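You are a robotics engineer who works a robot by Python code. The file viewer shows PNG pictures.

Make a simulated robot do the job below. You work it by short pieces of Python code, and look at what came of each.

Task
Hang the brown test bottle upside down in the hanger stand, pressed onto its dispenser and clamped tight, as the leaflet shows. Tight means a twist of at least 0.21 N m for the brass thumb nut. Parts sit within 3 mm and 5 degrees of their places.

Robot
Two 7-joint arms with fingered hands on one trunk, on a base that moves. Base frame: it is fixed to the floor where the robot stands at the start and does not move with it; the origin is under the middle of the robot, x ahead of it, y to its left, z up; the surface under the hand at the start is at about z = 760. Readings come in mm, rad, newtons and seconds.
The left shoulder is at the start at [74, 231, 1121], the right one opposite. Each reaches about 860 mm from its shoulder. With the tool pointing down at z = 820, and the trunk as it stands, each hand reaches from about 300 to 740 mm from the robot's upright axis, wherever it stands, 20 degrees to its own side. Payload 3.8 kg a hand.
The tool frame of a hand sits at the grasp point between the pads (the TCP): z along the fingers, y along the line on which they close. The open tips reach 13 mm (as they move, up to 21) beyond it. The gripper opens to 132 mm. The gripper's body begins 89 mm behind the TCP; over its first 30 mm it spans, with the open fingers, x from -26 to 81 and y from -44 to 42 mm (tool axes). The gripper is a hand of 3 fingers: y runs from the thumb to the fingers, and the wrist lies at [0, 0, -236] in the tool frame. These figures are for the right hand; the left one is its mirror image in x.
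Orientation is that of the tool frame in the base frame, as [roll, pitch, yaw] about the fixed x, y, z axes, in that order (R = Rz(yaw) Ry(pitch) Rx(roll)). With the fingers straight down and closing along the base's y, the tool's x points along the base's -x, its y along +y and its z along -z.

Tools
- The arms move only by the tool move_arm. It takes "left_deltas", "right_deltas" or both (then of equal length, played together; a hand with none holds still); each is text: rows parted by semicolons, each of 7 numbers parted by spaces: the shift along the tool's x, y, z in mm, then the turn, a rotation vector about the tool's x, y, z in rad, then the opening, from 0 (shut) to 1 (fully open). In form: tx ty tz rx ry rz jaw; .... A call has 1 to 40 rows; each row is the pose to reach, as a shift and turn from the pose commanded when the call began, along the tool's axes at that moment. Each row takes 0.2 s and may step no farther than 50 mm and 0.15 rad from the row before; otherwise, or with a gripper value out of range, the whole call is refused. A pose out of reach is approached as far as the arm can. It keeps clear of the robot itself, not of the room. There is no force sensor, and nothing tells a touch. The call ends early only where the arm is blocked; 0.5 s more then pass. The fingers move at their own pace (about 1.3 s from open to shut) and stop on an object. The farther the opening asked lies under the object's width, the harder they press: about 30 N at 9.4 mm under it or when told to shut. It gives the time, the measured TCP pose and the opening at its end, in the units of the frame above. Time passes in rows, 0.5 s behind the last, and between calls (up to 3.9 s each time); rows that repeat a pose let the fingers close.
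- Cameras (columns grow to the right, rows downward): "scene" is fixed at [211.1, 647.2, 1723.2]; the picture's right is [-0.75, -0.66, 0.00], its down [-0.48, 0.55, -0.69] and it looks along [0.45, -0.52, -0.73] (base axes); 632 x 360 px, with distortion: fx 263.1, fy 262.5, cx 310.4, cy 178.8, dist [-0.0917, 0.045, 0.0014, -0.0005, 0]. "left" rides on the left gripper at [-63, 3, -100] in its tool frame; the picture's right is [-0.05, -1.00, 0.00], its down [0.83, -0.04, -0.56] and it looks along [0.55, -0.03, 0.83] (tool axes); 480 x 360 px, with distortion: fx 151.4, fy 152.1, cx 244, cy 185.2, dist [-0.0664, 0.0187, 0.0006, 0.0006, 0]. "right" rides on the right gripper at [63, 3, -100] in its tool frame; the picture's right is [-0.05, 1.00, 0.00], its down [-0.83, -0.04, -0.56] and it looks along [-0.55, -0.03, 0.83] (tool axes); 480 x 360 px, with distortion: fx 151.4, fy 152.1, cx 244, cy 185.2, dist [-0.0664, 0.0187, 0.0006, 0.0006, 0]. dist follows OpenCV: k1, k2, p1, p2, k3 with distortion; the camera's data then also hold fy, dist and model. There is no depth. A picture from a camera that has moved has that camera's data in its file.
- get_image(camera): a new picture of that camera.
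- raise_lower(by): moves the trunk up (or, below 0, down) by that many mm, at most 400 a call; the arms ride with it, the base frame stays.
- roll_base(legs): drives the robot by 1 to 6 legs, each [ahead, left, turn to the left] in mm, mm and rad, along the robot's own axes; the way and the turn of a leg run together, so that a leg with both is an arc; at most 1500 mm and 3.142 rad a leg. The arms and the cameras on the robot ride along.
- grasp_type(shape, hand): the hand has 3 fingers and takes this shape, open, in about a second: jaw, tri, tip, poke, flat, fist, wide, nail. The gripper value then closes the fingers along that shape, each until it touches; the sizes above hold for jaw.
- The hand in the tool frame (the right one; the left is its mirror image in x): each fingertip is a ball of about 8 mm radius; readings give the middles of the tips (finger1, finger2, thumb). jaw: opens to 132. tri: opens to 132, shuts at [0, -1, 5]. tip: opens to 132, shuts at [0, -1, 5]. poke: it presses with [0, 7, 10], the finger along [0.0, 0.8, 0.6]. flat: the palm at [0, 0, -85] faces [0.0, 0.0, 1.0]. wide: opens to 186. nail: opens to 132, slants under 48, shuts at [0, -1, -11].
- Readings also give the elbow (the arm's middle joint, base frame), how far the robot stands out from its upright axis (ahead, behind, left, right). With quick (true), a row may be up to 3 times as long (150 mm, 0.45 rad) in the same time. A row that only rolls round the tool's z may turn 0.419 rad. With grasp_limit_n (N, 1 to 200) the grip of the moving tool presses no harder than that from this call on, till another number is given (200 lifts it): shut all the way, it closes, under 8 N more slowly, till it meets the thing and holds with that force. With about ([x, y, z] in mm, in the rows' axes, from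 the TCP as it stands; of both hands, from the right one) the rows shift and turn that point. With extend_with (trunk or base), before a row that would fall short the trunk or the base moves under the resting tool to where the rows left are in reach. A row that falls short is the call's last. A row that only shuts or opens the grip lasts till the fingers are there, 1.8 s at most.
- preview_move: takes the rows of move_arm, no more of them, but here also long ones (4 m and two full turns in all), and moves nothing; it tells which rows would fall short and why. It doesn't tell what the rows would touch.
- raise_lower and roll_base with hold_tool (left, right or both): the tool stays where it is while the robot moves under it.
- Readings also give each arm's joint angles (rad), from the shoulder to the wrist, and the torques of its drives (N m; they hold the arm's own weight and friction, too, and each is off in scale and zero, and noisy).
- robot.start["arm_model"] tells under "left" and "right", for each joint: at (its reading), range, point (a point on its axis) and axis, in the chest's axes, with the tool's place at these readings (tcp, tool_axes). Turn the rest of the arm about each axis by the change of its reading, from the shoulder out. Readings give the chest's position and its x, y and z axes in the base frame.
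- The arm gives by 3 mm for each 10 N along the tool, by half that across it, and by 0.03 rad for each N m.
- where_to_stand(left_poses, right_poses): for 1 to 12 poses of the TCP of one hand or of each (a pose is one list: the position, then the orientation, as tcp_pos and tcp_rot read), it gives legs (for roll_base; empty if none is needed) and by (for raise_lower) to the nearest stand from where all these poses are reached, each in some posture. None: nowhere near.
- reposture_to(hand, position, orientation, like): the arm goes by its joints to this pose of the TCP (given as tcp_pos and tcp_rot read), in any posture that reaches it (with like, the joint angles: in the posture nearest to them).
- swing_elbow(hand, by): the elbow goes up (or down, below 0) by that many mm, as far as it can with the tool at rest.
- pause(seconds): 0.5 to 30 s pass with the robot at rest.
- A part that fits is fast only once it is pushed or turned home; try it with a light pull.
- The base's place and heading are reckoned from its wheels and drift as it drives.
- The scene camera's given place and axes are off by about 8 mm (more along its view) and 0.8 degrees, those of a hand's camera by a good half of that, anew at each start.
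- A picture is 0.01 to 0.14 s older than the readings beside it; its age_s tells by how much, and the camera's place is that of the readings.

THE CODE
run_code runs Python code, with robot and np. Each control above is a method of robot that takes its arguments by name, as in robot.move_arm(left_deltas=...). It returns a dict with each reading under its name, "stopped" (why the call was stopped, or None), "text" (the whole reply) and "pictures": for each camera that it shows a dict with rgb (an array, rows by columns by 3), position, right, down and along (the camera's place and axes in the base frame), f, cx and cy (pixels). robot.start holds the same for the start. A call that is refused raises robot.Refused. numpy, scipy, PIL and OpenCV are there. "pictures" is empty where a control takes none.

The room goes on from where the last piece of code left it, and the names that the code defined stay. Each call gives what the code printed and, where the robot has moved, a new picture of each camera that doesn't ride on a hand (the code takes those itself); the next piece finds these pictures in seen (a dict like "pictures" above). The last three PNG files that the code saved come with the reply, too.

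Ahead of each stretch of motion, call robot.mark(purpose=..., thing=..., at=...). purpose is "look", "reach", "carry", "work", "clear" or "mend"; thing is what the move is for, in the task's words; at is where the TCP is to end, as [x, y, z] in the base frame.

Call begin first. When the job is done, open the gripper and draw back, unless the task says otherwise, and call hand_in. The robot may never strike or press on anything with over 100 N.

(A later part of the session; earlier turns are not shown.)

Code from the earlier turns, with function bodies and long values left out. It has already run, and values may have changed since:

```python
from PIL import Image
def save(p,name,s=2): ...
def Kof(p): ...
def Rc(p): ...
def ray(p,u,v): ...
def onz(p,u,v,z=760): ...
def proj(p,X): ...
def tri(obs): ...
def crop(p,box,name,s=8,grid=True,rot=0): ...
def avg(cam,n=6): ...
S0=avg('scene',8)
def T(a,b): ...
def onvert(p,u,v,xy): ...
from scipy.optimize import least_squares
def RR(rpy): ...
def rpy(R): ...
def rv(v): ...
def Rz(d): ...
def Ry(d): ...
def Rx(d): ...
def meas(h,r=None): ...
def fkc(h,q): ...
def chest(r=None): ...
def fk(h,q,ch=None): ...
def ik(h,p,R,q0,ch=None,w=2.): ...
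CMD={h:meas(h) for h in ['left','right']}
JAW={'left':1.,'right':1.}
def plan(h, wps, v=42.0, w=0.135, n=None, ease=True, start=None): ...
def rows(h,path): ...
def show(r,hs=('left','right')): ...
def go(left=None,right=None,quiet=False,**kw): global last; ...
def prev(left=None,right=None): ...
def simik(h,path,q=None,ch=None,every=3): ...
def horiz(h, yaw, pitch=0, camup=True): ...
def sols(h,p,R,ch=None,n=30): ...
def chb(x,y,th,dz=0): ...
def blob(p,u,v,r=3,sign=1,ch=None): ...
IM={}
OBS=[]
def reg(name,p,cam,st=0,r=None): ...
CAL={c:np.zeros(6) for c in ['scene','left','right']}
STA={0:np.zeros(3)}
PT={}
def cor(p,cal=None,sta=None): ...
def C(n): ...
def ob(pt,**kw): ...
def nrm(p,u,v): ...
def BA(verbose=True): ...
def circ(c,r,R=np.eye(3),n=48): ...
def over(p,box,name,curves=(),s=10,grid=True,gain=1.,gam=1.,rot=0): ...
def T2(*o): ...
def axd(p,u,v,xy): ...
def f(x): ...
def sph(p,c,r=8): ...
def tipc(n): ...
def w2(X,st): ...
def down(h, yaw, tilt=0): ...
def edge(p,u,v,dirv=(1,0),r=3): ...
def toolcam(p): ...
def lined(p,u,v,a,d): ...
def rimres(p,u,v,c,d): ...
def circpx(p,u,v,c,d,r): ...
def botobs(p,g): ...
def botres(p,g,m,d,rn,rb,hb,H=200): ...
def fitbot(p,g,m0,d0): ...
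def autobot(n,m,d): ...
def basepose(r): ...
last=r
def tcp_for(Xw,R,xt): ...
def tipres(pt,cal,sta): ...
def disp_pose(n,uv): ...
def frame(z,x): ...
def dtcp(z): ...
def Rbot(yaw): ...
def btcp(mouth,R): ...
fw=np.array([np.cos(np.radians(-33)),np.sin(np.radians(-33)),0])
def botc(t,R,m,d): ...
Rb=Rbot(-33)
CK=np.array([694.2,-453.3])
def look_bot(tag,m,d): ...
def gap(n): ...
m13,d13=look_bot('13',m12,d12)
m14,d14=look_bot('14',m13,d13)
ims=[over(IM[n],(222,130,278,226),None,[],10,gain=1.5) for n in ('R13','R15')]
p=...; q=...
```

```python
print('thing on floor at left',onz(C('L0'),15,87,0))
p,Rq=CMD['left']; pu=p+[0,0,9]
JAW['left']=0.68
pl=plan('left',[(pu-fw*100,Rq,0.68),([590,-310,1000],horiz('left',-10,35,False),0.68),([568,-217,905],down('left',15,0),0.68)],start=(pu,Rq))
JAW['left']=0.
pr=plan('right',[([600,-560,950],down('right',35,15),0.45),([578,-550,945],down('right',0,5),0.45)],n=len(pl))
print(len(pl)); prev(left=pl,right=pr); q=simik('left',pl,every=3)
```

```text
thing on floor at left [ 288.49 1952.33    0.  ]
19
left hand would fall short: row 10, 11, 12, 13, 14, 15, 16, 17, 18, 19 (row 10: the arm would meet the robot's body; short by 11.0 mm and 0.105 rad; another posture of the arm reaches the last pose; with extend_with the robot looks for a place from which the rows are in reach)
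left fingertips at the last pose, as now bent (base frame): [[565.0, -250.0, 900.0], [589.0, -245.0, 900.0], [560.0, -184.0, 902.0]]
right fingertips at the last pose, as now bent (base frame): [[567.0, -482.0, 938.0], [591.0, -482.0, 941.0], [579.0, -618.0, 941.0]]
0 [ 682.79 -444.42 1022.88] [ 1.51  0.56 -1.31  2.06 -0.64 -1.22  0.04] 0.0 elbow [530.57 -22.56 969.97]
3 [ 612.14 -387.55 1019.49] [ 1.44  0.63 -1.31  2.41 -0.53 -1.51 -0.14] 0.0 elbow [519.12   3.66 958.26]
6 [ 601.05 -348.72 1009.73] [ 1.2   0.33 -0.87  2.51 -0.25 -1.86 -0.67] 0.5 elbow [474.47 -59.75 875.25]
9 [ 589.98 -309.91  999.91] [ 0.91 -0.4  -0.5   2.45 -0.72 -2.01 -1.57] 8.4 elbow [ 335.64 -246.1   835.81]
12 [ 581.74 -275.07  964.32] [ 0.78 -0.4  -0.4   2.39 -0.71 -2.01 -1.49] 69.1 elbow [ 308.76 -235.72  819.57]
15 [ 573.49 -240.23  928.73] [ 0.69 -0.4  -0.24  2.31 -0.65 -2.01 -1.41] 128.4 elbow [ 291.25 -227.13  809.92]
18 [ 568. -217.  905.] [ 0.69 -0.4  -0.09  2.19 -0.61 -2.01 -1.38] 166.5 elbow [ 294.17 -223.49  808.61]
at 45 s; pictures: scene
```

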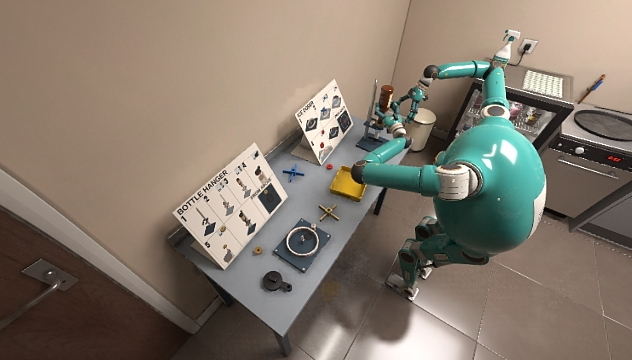

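```python
JAW['left']=0.68
pl=plan('left',[(pu-fw*75,Rq,0.68),([650,-320,1000],horiz('left',-42,10,False),0.68),([630,-255,940],horiz('left',-35,55,False),0.68),([575,-217,905],down('left',10,4),0.68)],start=(pu,Rq))
JAW['left']=0.
print(len(pl)); prev(left=pl); q=simik('left',pl,every=3)
```

```text
20
every row is in reach
left fingertips at the last pose, as now bent (base frame): [[570.0, -250.0, 899.0], [593.0, -247.0, 901.0], [570.0, -184.0, 902.0]]
0 [ 682.88 -444.48 1022.88] [ 1.51  0.56 -1.31  2.06 -0.64 -1.22  0.04] 0.0 elbow [530.59 -22.61 969.99]
3 [ 643.51 -367.09 1011.39] [ 1.5   0.88 -1.3   2.41 -0.37 -1.2  -0.02] 0.0 elbow [ 512.52   70.63 1009.94]
6 [ 645.52 -305.43  986.55] [ 1.71  1.21 -1.32  2.49  0.24 -0.97 -0.08] 0.0 elbow [ 482.07  135.64 1107.32]
9 [ 635.68 -273.47  957.05] [ 1.94  1.25 -1.39  2.43  0.87 -1.02 -0.3 ] 0.0 elbow [ 481.36  128.41 1160.67]
12 [ 620.42 -248.38  933.9 ] [ 2.05  1.18 -1.42  2.32  1.26 -1.18 -0.32] 0.0 elbow [ 493.87  106.29 1179.92]
15 [ 597.71 -232.69  919.45] [ 2.08  1.11 -1.43  2.24  1.47 -1.34 -0.07] 0.0 elbow [ 507.01   84.67 1184.66]
18 [ 577.52 -218.74  906.61] [ 2.08  1.07 -1.45  2.15  1.66 -1.42  0.11] 0.0 elbow [ 514.1    74.   1181.69]
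19 [ 575. -217.  905.] [ 2.08  1.07 -1.45  2.14  1.68 -1.43  0.13] 0.0 elbow [ 514.71   73.32 1180.85]
at 45 s; pictures: scene
```

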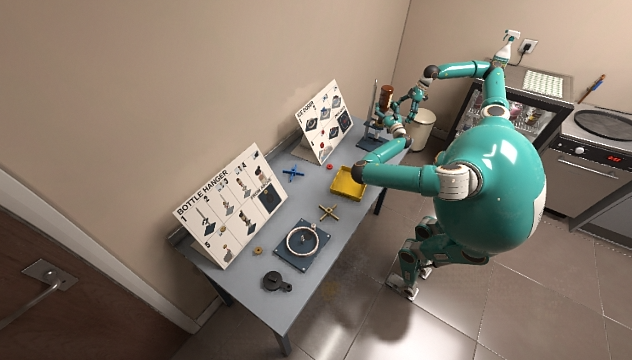

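```python
robot.mark(purpose='clear',thing='brown test bottle',at=[575,-217,905])
go(left=[(p+[0,0,5],Rq,0.),(pu,Rq,0.),(pu,Rq,0.68)],quiet=True)
go(left=pl[:3])
R16=reg('R16',avg('right',6),'right',1); L16=reg('L16',avg('left',3),'left',1)
def botw(xy,z0,d=(0,0,1)):
    F=frame(np.array(d,float),np.array([1.,0,0])); return [circ(np.r_[xy,z0]+F[:,2]*h,r,F) for h,r in ((0,13.2),(25.5,13.2),(87,29),(200,29))]
a=over(C('R16'),(190,125,320,345),None,botw(CK,916.5),5); b=over(C('L16'),(130,0,350,275),None,botw(CK,916.5),4)
Image.fromarray(np.hstack([a,b])).save('a.png')
```

```text
t 47.7 stopped None
left [ 640.3 -395.5 1017.6] err [ 0.77  0.46 -0.76] [-0.2  -0.1   0.03] w 86.0 
   q [1.473, 0.723, -1.332, 2.323, -0.565, -1.292, -0.021] tq [13.08, 3.04, 4.81, 2.85, -0.78, 0.03, 0.06]
at 48 s; pictures: scene, a.png
```

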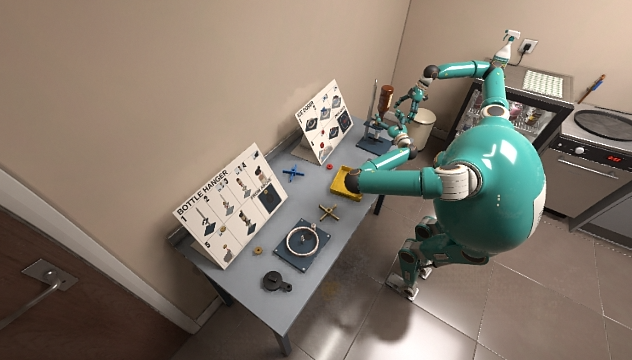

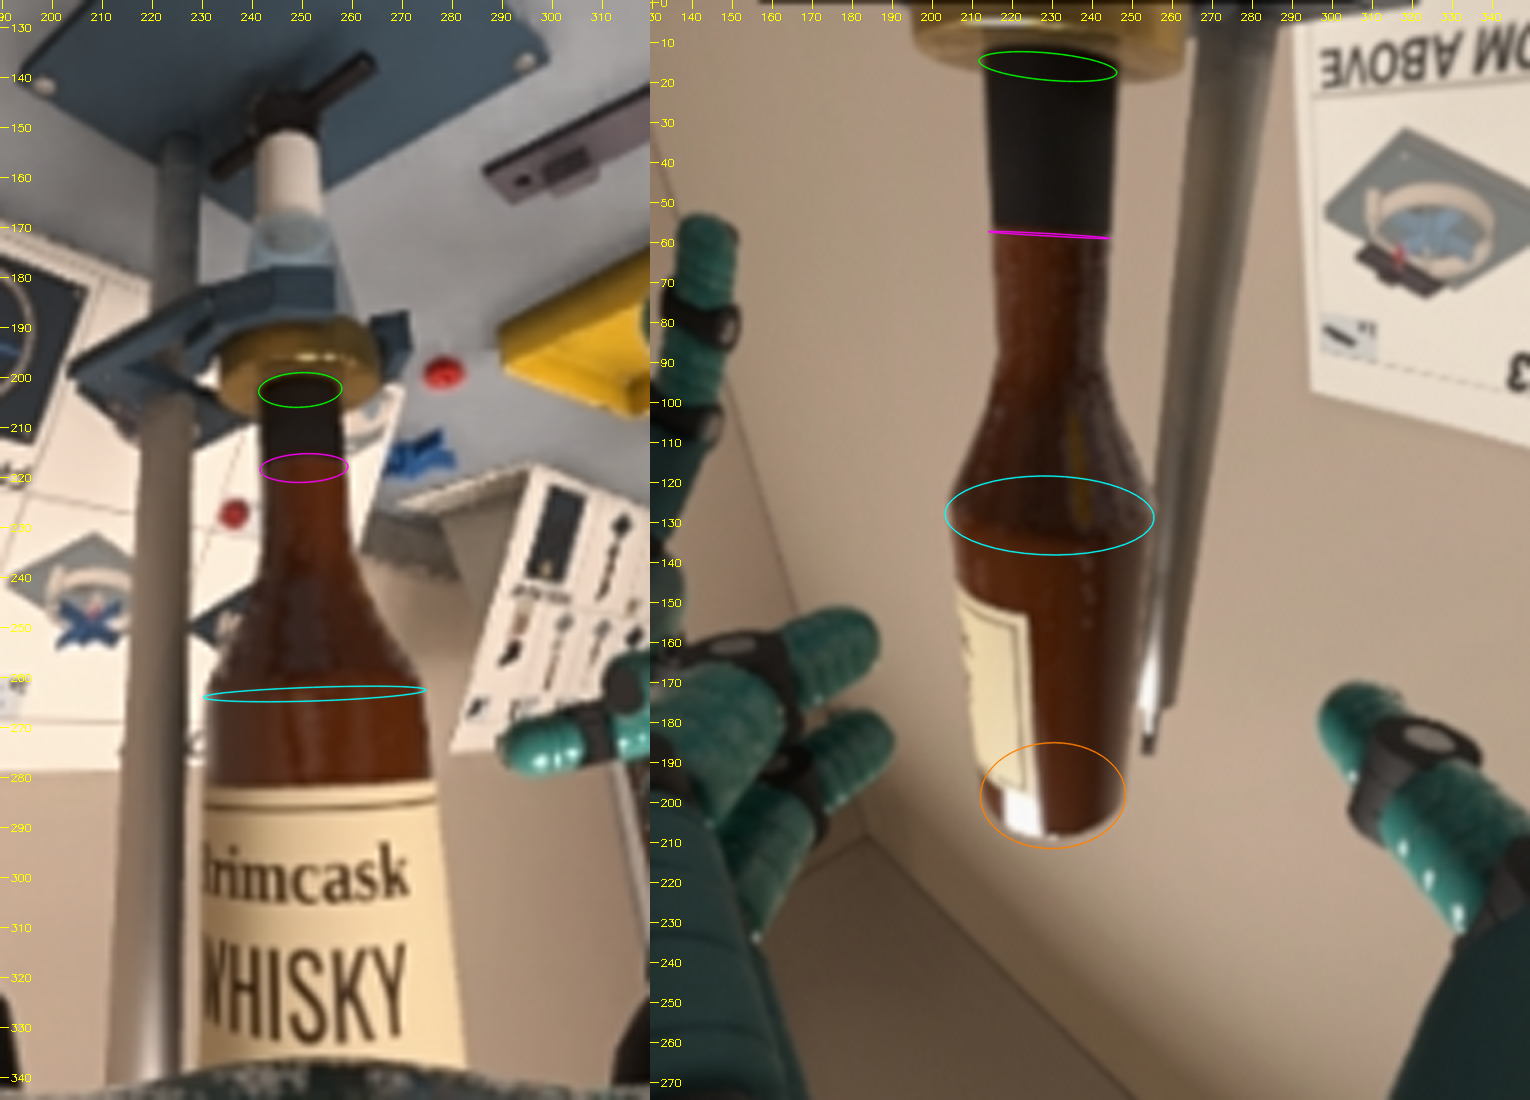

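```python
over(L16,(185,0,275,45),'a.png',[],16,gain=1.7,rot=2,grid=False)
pl2=pl[3:]
pr=plan('right',[([600,-560,950],down('right',35,15),0.45),([578,-550,945],down('right',0,5),0.45)],n=len(pl2))
robot.mark(purpose='reach',thing='black cap and brass thumb nut',at=[575,-217,905])
go(left=pl2,right=pr)
print(last['stands out'],last['robot x, y, heading'])
R17=reg('R17',avg('right',4),'right',1); L17=reg('L17',avg('left',4),'left',1)
Image.fromarray(np.hstack([over(C(n),(0,0,480,360),None,[],2) for n in ('L17','R17')])).save('b.png')
```

```text
t 51.5 stopped None
left [ 575.8 -217.5  905. ] err [ 0.8 -0.5  0. ] [0.07 0.12 0.15] w 86.0 
   q [2.068, 1.061, -1.47, 2.135, 1.672, -1.412, 0.133] tq [14.34, 2.78, 4.78, -1.13, 0.03, -0.1, -0.04]
right [ 577.8 -549.5  943.8] err [-0.2  0.5 -1.2] [ 0.15 -0.1  -0.14] w 59.3 
   q [1.958, 1.497, -1.321, 2.217, -1.396, 1.473, 2.726] tq [9.94, 2.77, 6.74, -0.92, 0.08, 0.03, 0.01]
[457.0, 280.0, 456.0, 562.0] [150.7, -314.6, -0.012]
at 51 s; pictures: scene, a.png, b.png
```

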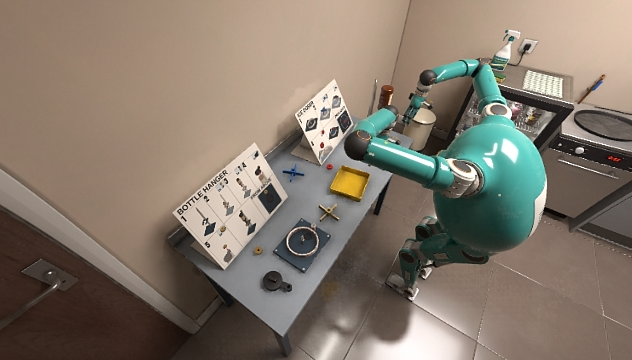

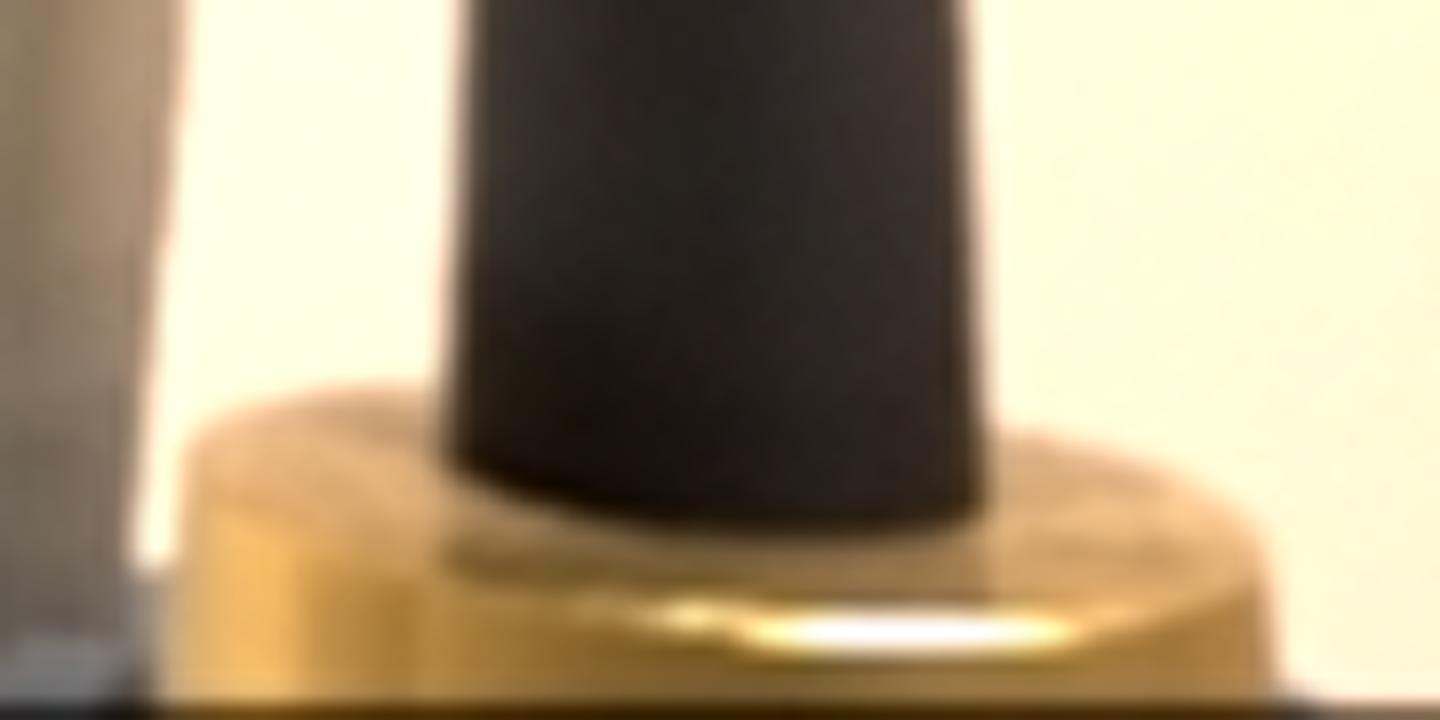

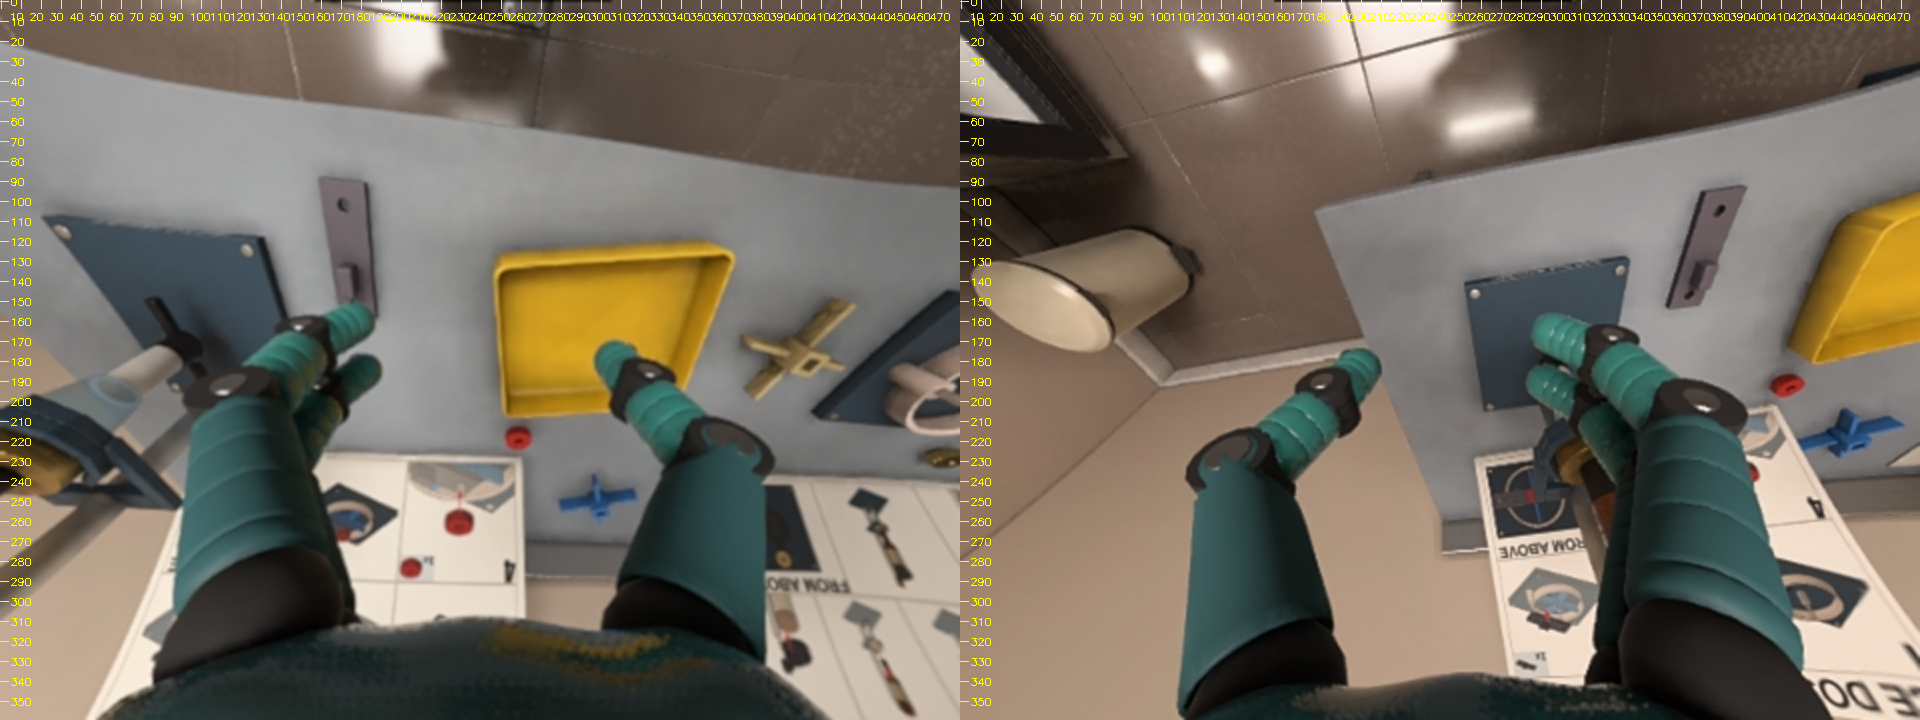

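```python
ob('stFL',L17=blob(L17,123.3,125,4),R17=blob(R17,330.7,135,3)); ob('stFR',L17=blob(L17,31.5,116.3,4),R17=blob(R17,257.8,146.7,3)); ob('plhole',L17=blob(L17,171.5,102,4,-1),R17=blob(R17,380,105,3,-1)); ob('red',L17=(259.2,219.3,.7),R17=(414.2,193.3,.7)); ob('redpic',L17=(229.3,261,1)); ob('leafB',L17=(261.5,229,1))
robot.mark(purpose='reach',thing='black cap',at=[552,467,905])
r=robot.roll_base(legs=[[-32,684,0]]); last=r; print(r['stopped'],r['robot x, y, heading'])
for h in ['left','right']: CMD[h]=meas(h)
show(r)
STA[2]=np.zeros(3)
R18=reg('R18',avg('right',5),'right',2); L18=reg('L18',avg('left',6),'left',2)
over(C('L18'),(0,0,480,360),'a.png',[],3,gam=.75); over(C('R18'),(0,0,480,360),'b.png',[],3,gam=.75)
```

```text
None [131.0, 375.2, -0.017]
t 57.7 stopped None
left [553.6 471.8 906.2] err [0. 0. 0.] [0. 0. 0.] w 86.0 
   q [2.07, 1.061, -1.468, 2.133, 1.672, -1.41, 0.129] tq [13.9, 3.12, 4.88, -0.92, -0.01, -0.04, 0.0]
right [553.2 139.2 944.2] err [0. 0. 0.] [0. 0. 0.] w 59.3 
   q [1.958, 1.497, -1.321, 2.217, -1.396, 1.473, 2.726] tq [9.84, 3.1, 6.55, -0.76, -0.03, -0.03, 0.05]
at 58 s; pictures: scene, a.png, b.png
```

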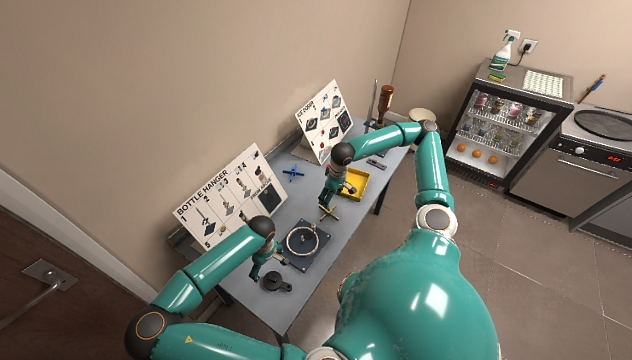

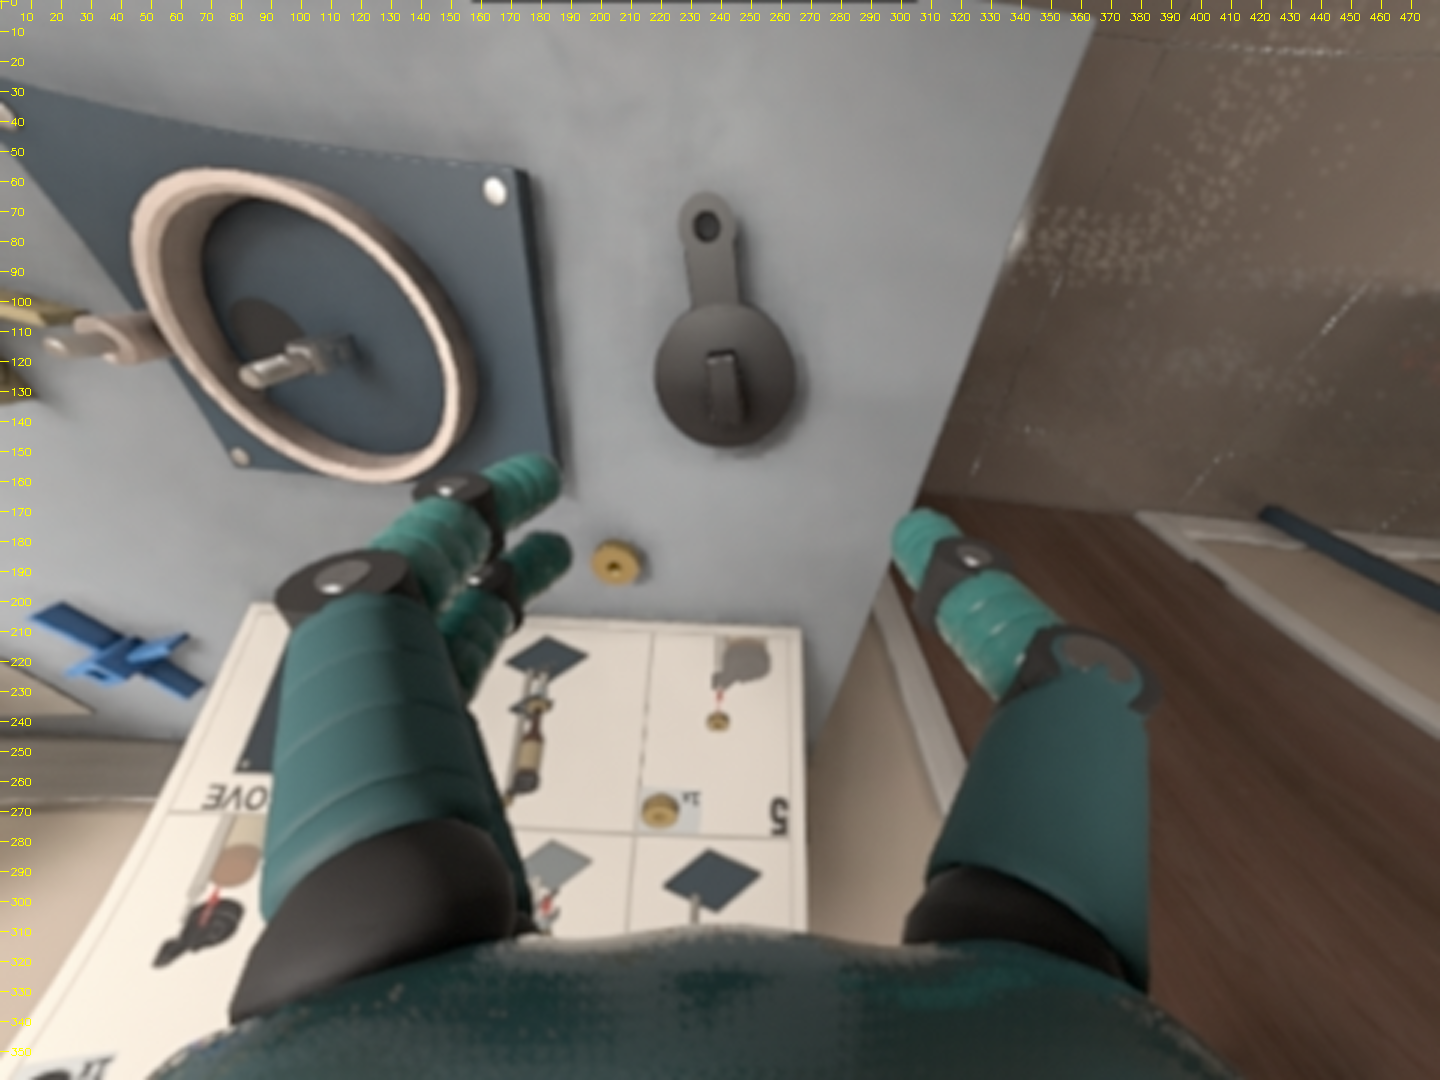

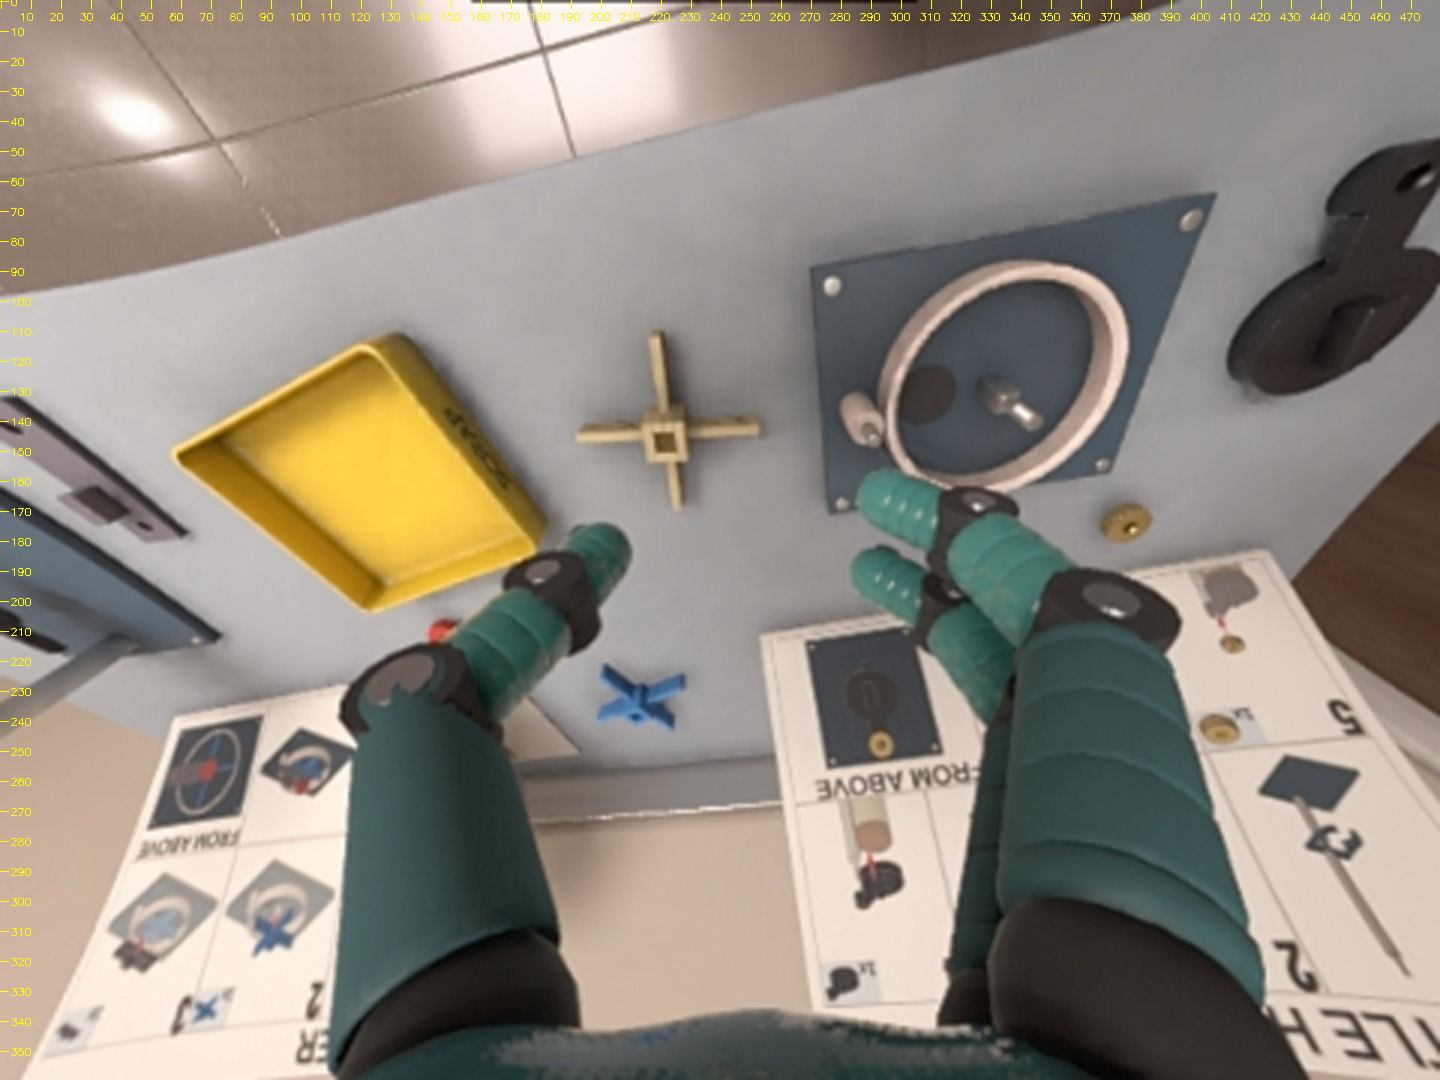

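```python
over(L18,(190,55,280,205),'a.png',[],9,gam=.6)
over(R18,(355,35,480,190),'b.png',[],9,gam=.55)
over(S0,(255,265,300,295),'c.png',[],24,gam=.55)
```

```text
at 58 s; pictures: a.png, b.png, c.png
```

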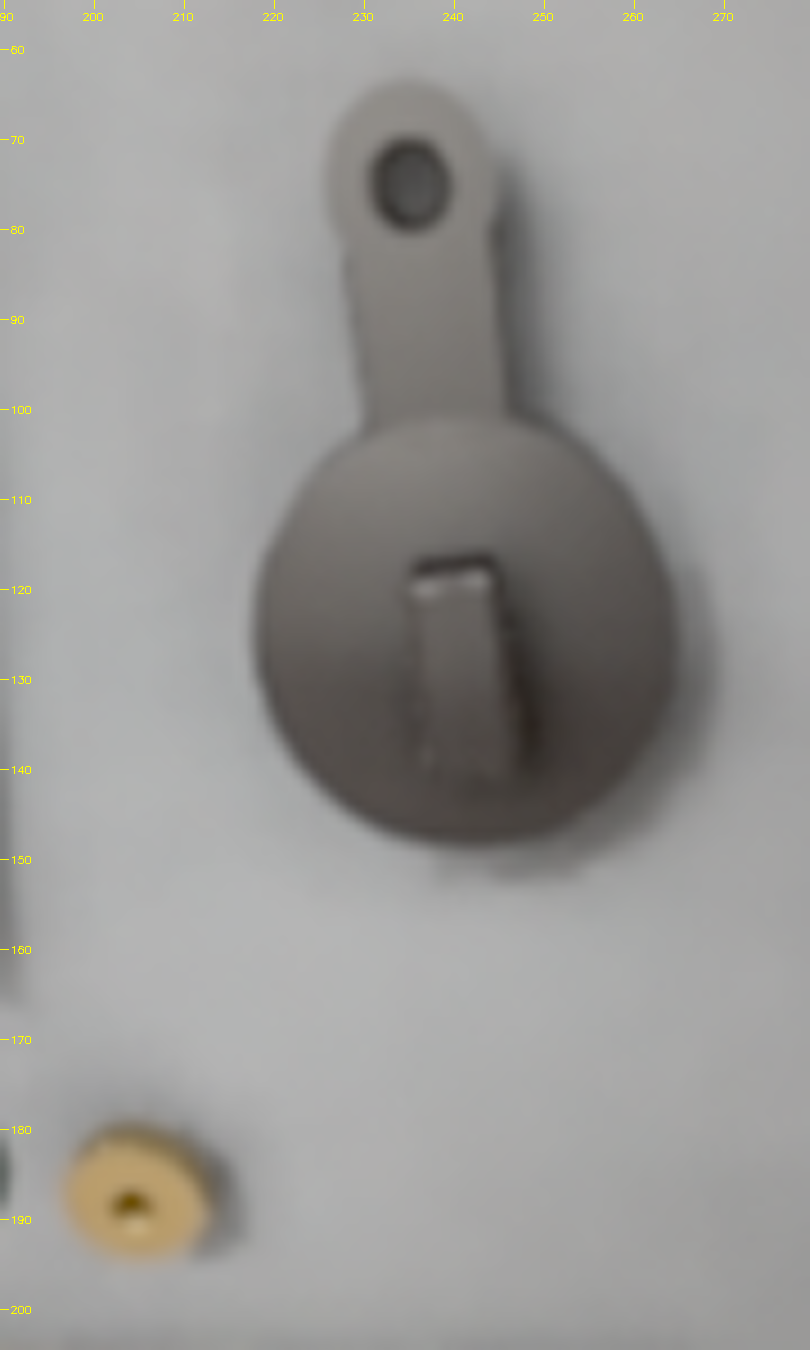

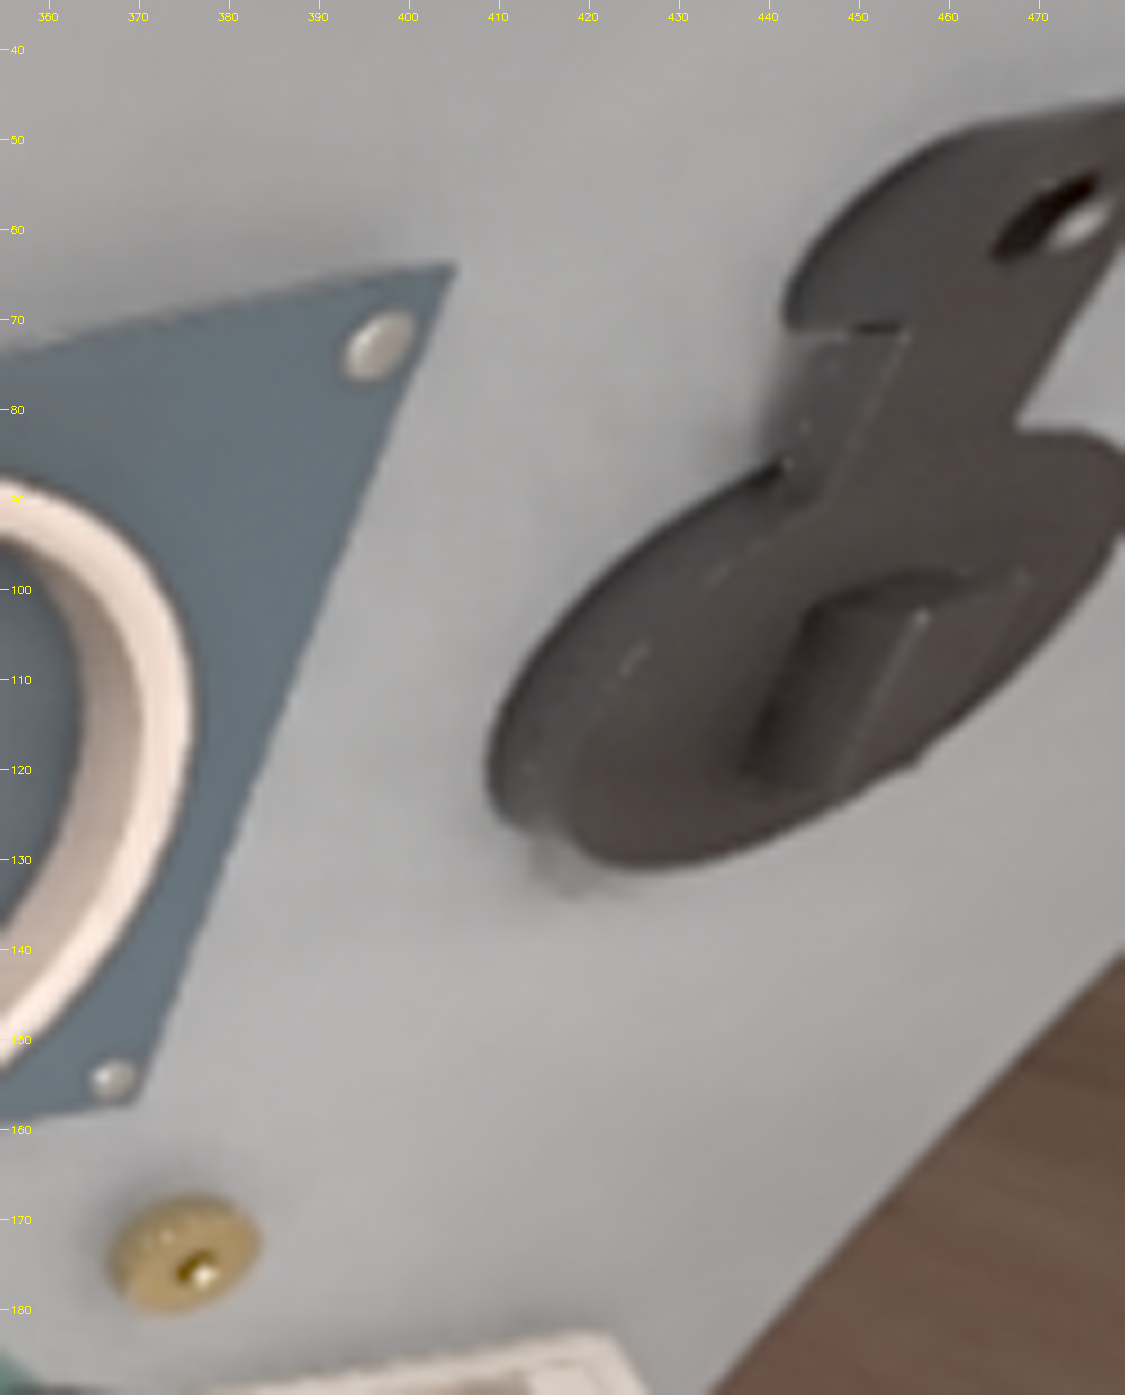

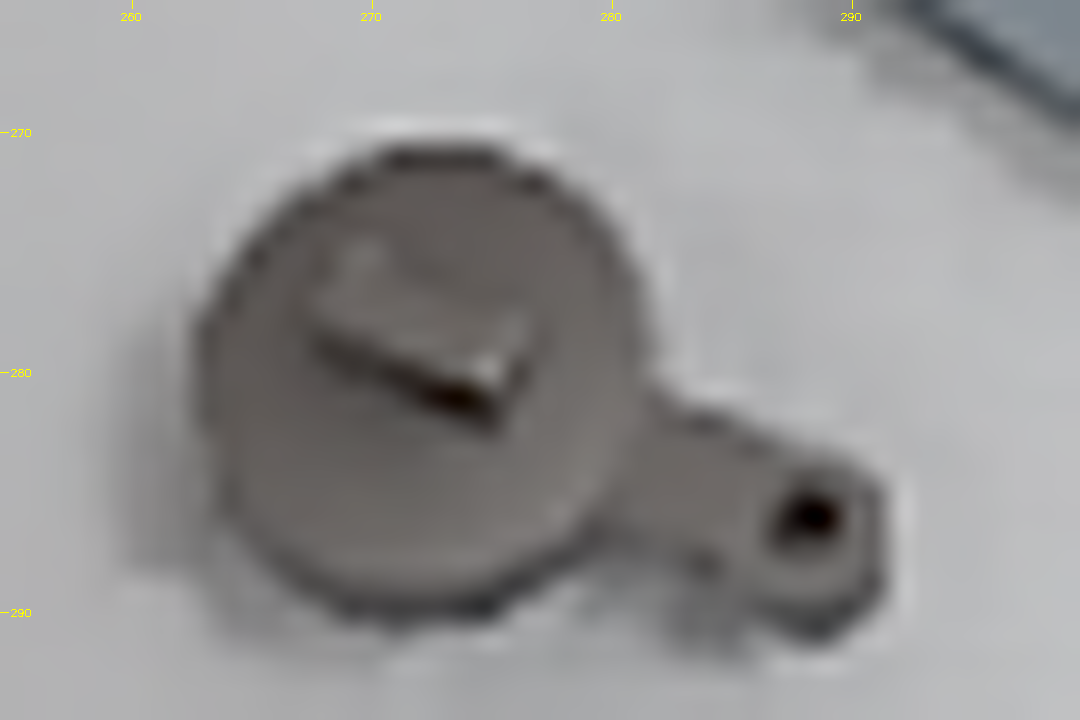

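```python
PT1=dict(PT); STA1=dict(STA)
REF=2
ob('iceFL',L18=blob(L18,165,63,5),R18=blob(R18,397,73,5)); ob('iceBL',R18=blob(R18,367.3,154.5,3)); ob('iceFR',R18=blob(R18,277,95,4)); ob('iceBR',L18=blob(L18,79.5,152,4),R18=blob(R18,280.3,167.3,3))
ob('nut',L18=(204.2,189),R18=(376.8,175.7)); OBS[:]=[o for o in OBS if o[0]!='caphole']; PT.pop('caphole')
ob('caphole',L18=(235.2,75),R18=(471.4,58.6,1),S0=(288.1,286.3,.7))
ob('tabA',L18=(235.3,119.3,.7),R18=(457,103,1),S0=(276.7,278,.7)); ob('tabB',L18=(244.7,118.3,.7),R18=(469,98.7,1),S0=(275,280.2,.7))
ob('leafA',L18=(267,209,1),R18=(421.7,182.7,1)); ob('nutpic',L18=(220,269.7,1),R18=(406,242.7,1)); ob('red2',R18=(69,256.7,1))
BA(False); print({c:(CAL[c][:3],np.degrees(CAL[c][3:])) for c in CAL},STA)
for k in ['caphole','tabA','tabB','nut','iceFL','tblL']: print(k,PT[k])
for o in OBS:
    if o[1] in('L18','R18','L17','R17'): print(o[:2],proj(C(o[1]),PT[o[0]])-o[2:4])
pl_=C('L18')
zc=PT['caphole'][2]
E=[onz(pl_,*edge(L18,u,v,(u-241.5,v-125),r=2),zc) for u,v in [(217.8,125),(265,125),(241,148.7),(225,141.5),(258.5,141.5),(222,110),(259,108)]]
s=least_squares(lambda x:[np.linalg.norm(c[:2]-x[:2])-x[2] for c in E],[550,467,35]); print('cup',s.x,s.fun); CUP=s.x[:2]
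print('arm',CUP-PT['caphole'][:2],np.linalg.norm(CUP-PT['caphole'][:2]),np.degrees(np.arctan2(*(CUP-PT['caphole'][:2])[::-1])))
print('hole r',[np.linalg.norm(onz(pl_,*uv,zc)-PT['caphole']) for uv in [(230.5,75),(239.8,75),(235.2,69.5),(235.2,80.5),(225.6,75),(235,63)]])
zt=(PT['tabA'][2]+PT['tabB'][2])/2
print('tab far',onz(pl_,236.7,141,zt),onz(pl_,245.7,140.3,zt))
print('nut r',[np.linalg.norm(onz(pl_,*uv,PT['nut'][2])-PT['nut']) for uv in [(196.5,187),(213.3,189),(205,194.8)]])
```

```text
{'scene': (array([-1.08,  6.2 , -0.38]), array([-0.75, -0.05, -0.43])), 'left': (array([ 0.19,  0.87, -1.32]), array([ 0.27,  0.03, -0.09])), 'right': (array([-2.57, -2.33,  0.68]), array([-0.39,  0.04,  0.13]))} {0: array([-3.02,  3.61,  0.  ]), 1: array([-0.05,  2.82, -0.  ]), 2: array([0., 0., 0.])}
caphole [490.24 445.26 777.34]
tabA [538.15 455.61 793.21]
tabB [534.41 467.12 793.22]
nut [681.8  421.62 775.79]
iceFL [496.18 358.85 774.92]
tblL [394.11 570.02 760.81]
('stFL', 'L17') [0.15 0.03]
('stFL', 'R17') [0.21 0.24]
('stFR', 'L17') [-0.6 -0.1]
('stFR', 'R17') [0.16 0.23]
('plhole', 'L17') [ 0.52 -0.69]
('plhole', 'R17') [-0.    0.59]
('red', 'L17') [0.15 0.65]
('red', 'R17') [0.37 0.33]
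('redpic', 'L17') [ 0.14 -0.27]
('leafB', 'L17') [-0.41 -0.75]
('iceFL', 'L18') [-0.06  0.52]
('iceFL', 'R18') [-0.01 -0.54]
('iceBL', 'R18') [ 0.31 -0.18]
('iceFR', 'R18') [0.08 0.07]
('iceBR', 'L18') [-0.05  0.07]
('iceBR', 'R18') [-0.6  -0.22]
('nut', 'L18') [0.25 0.16]
('nut', 'R18') [-0.35 -0.41]
('caphole', 'L18') [0.01 0.17]
('caphole', 'R18') [ 0.05 -1.2 ]
('tabA', 'L18') [-0.02  0.21]
('tabA', 'R18') [-0.07 -1.09]
('tabB', 'L18') [-0.31  0.36]
('tabB', 'R18') [ 0.19 -0.94]
('leafA', 'L18') [-0.26 -0.07]
('leafA', 'R18') [ 0.12 -0.8 ]
('nutpic', 'L18') [0.2  0.18]
('nutpic', 'R18') [-0.27 -0.23]
('red2', 'R18') [0.22 0.34]
cup [550.02 466.13  34.85] [-0.1  -0.18  0.05  0.03  0.03  0.03  0.14]
arm [59.78 20.87] 63.31778749422921 19.241262379345706
hole r [np.float64(5.816320092682349), np.float64(5.6619715104754915), np.float64(5.799326615486757), np.float64(5.635424243835848), np.float64(11.866244733337401), np.float64(12.213959482705771)]
tab far [566.76 463.28 793.21] [562.86 475.64 793.21]
nut r [np.float64(15.553610039056027), np.float64(17.35709632397972), np.float64(14.508405851313054)]
at 58 s; pictures: none, as the robot has not moved
```

```python
Rc_=down('left',18.8,0); TAB=np.array([550.3,465.8])
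pcg=tcp_for(np.r_[TAB,787],Rc_,[0,0,4.5])
pl=plan('left',[(pcg+[0,0,45],Rc_,0.3),(pcg+[0,0,7],Rc_,0.25)],v=25)
pr=plan('right',[([615,255,915],down('right',20,3),0.42)],n=len(pl))
robot.mark(purpose='reach',thing='black cap',at=pcg.round().tolist())
go(left=pl,right=pr)
R19=reg('R19',avg('right',5),'right',2); L19=reg('L19',avg('left',6),'left',2)
t,R=meas('left'); print('tab in tool',R.T@(np.r_[TAB,787]-t))
def capm(o,F):
    box=np.array([[-15,-6.2,16],[15,-6.2,16],[15,6.2,16],[-15,6.2,16],[-15,-6.2,16]])
    return [circ(o,35,F),circ(o+F@[-63.3,0,0],5.7,F),circ(o+F@[-63.3,0,0],12,F),o+box@F.T]
over(C('L19'),(150,30,340,240),'a.png',capm(np.r_[CUP,777.3],Rz(19.2))+tipc('L19'),6,gam=.6)
over(C('R19'),(0,0,480,360),'b.png',[],3,gam=.75)
```

```text
t 59.4 stopped None
left [549.7 464.5 796.4] err [-0.6 -1.3 -2.1] [0.34 0.18 0.05] w 29.5 
   q [1.88, 0.955, -1.587, 2.049, 1.496, -1.271, 0.284] tq [13.91, 4.45, 4.73, 0.56, 0.0, -0.04, -0.02]
right [616.7 254.7 913.8] err [ 1.7 -0.3 -1.2] [-0.01  0.14 -0.31] w 55.7 
   q [1.97, 1.047, -1.361, 1.878, -1.456, 1.478, 2.475] tq [13.55, 4.44, 7.39, 0.1, -0.06, -0.1, 0.1]
tab in tool [ 1.   -0.97  9.41]
at 59 s; pictures: scene, a.png, b.png
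```

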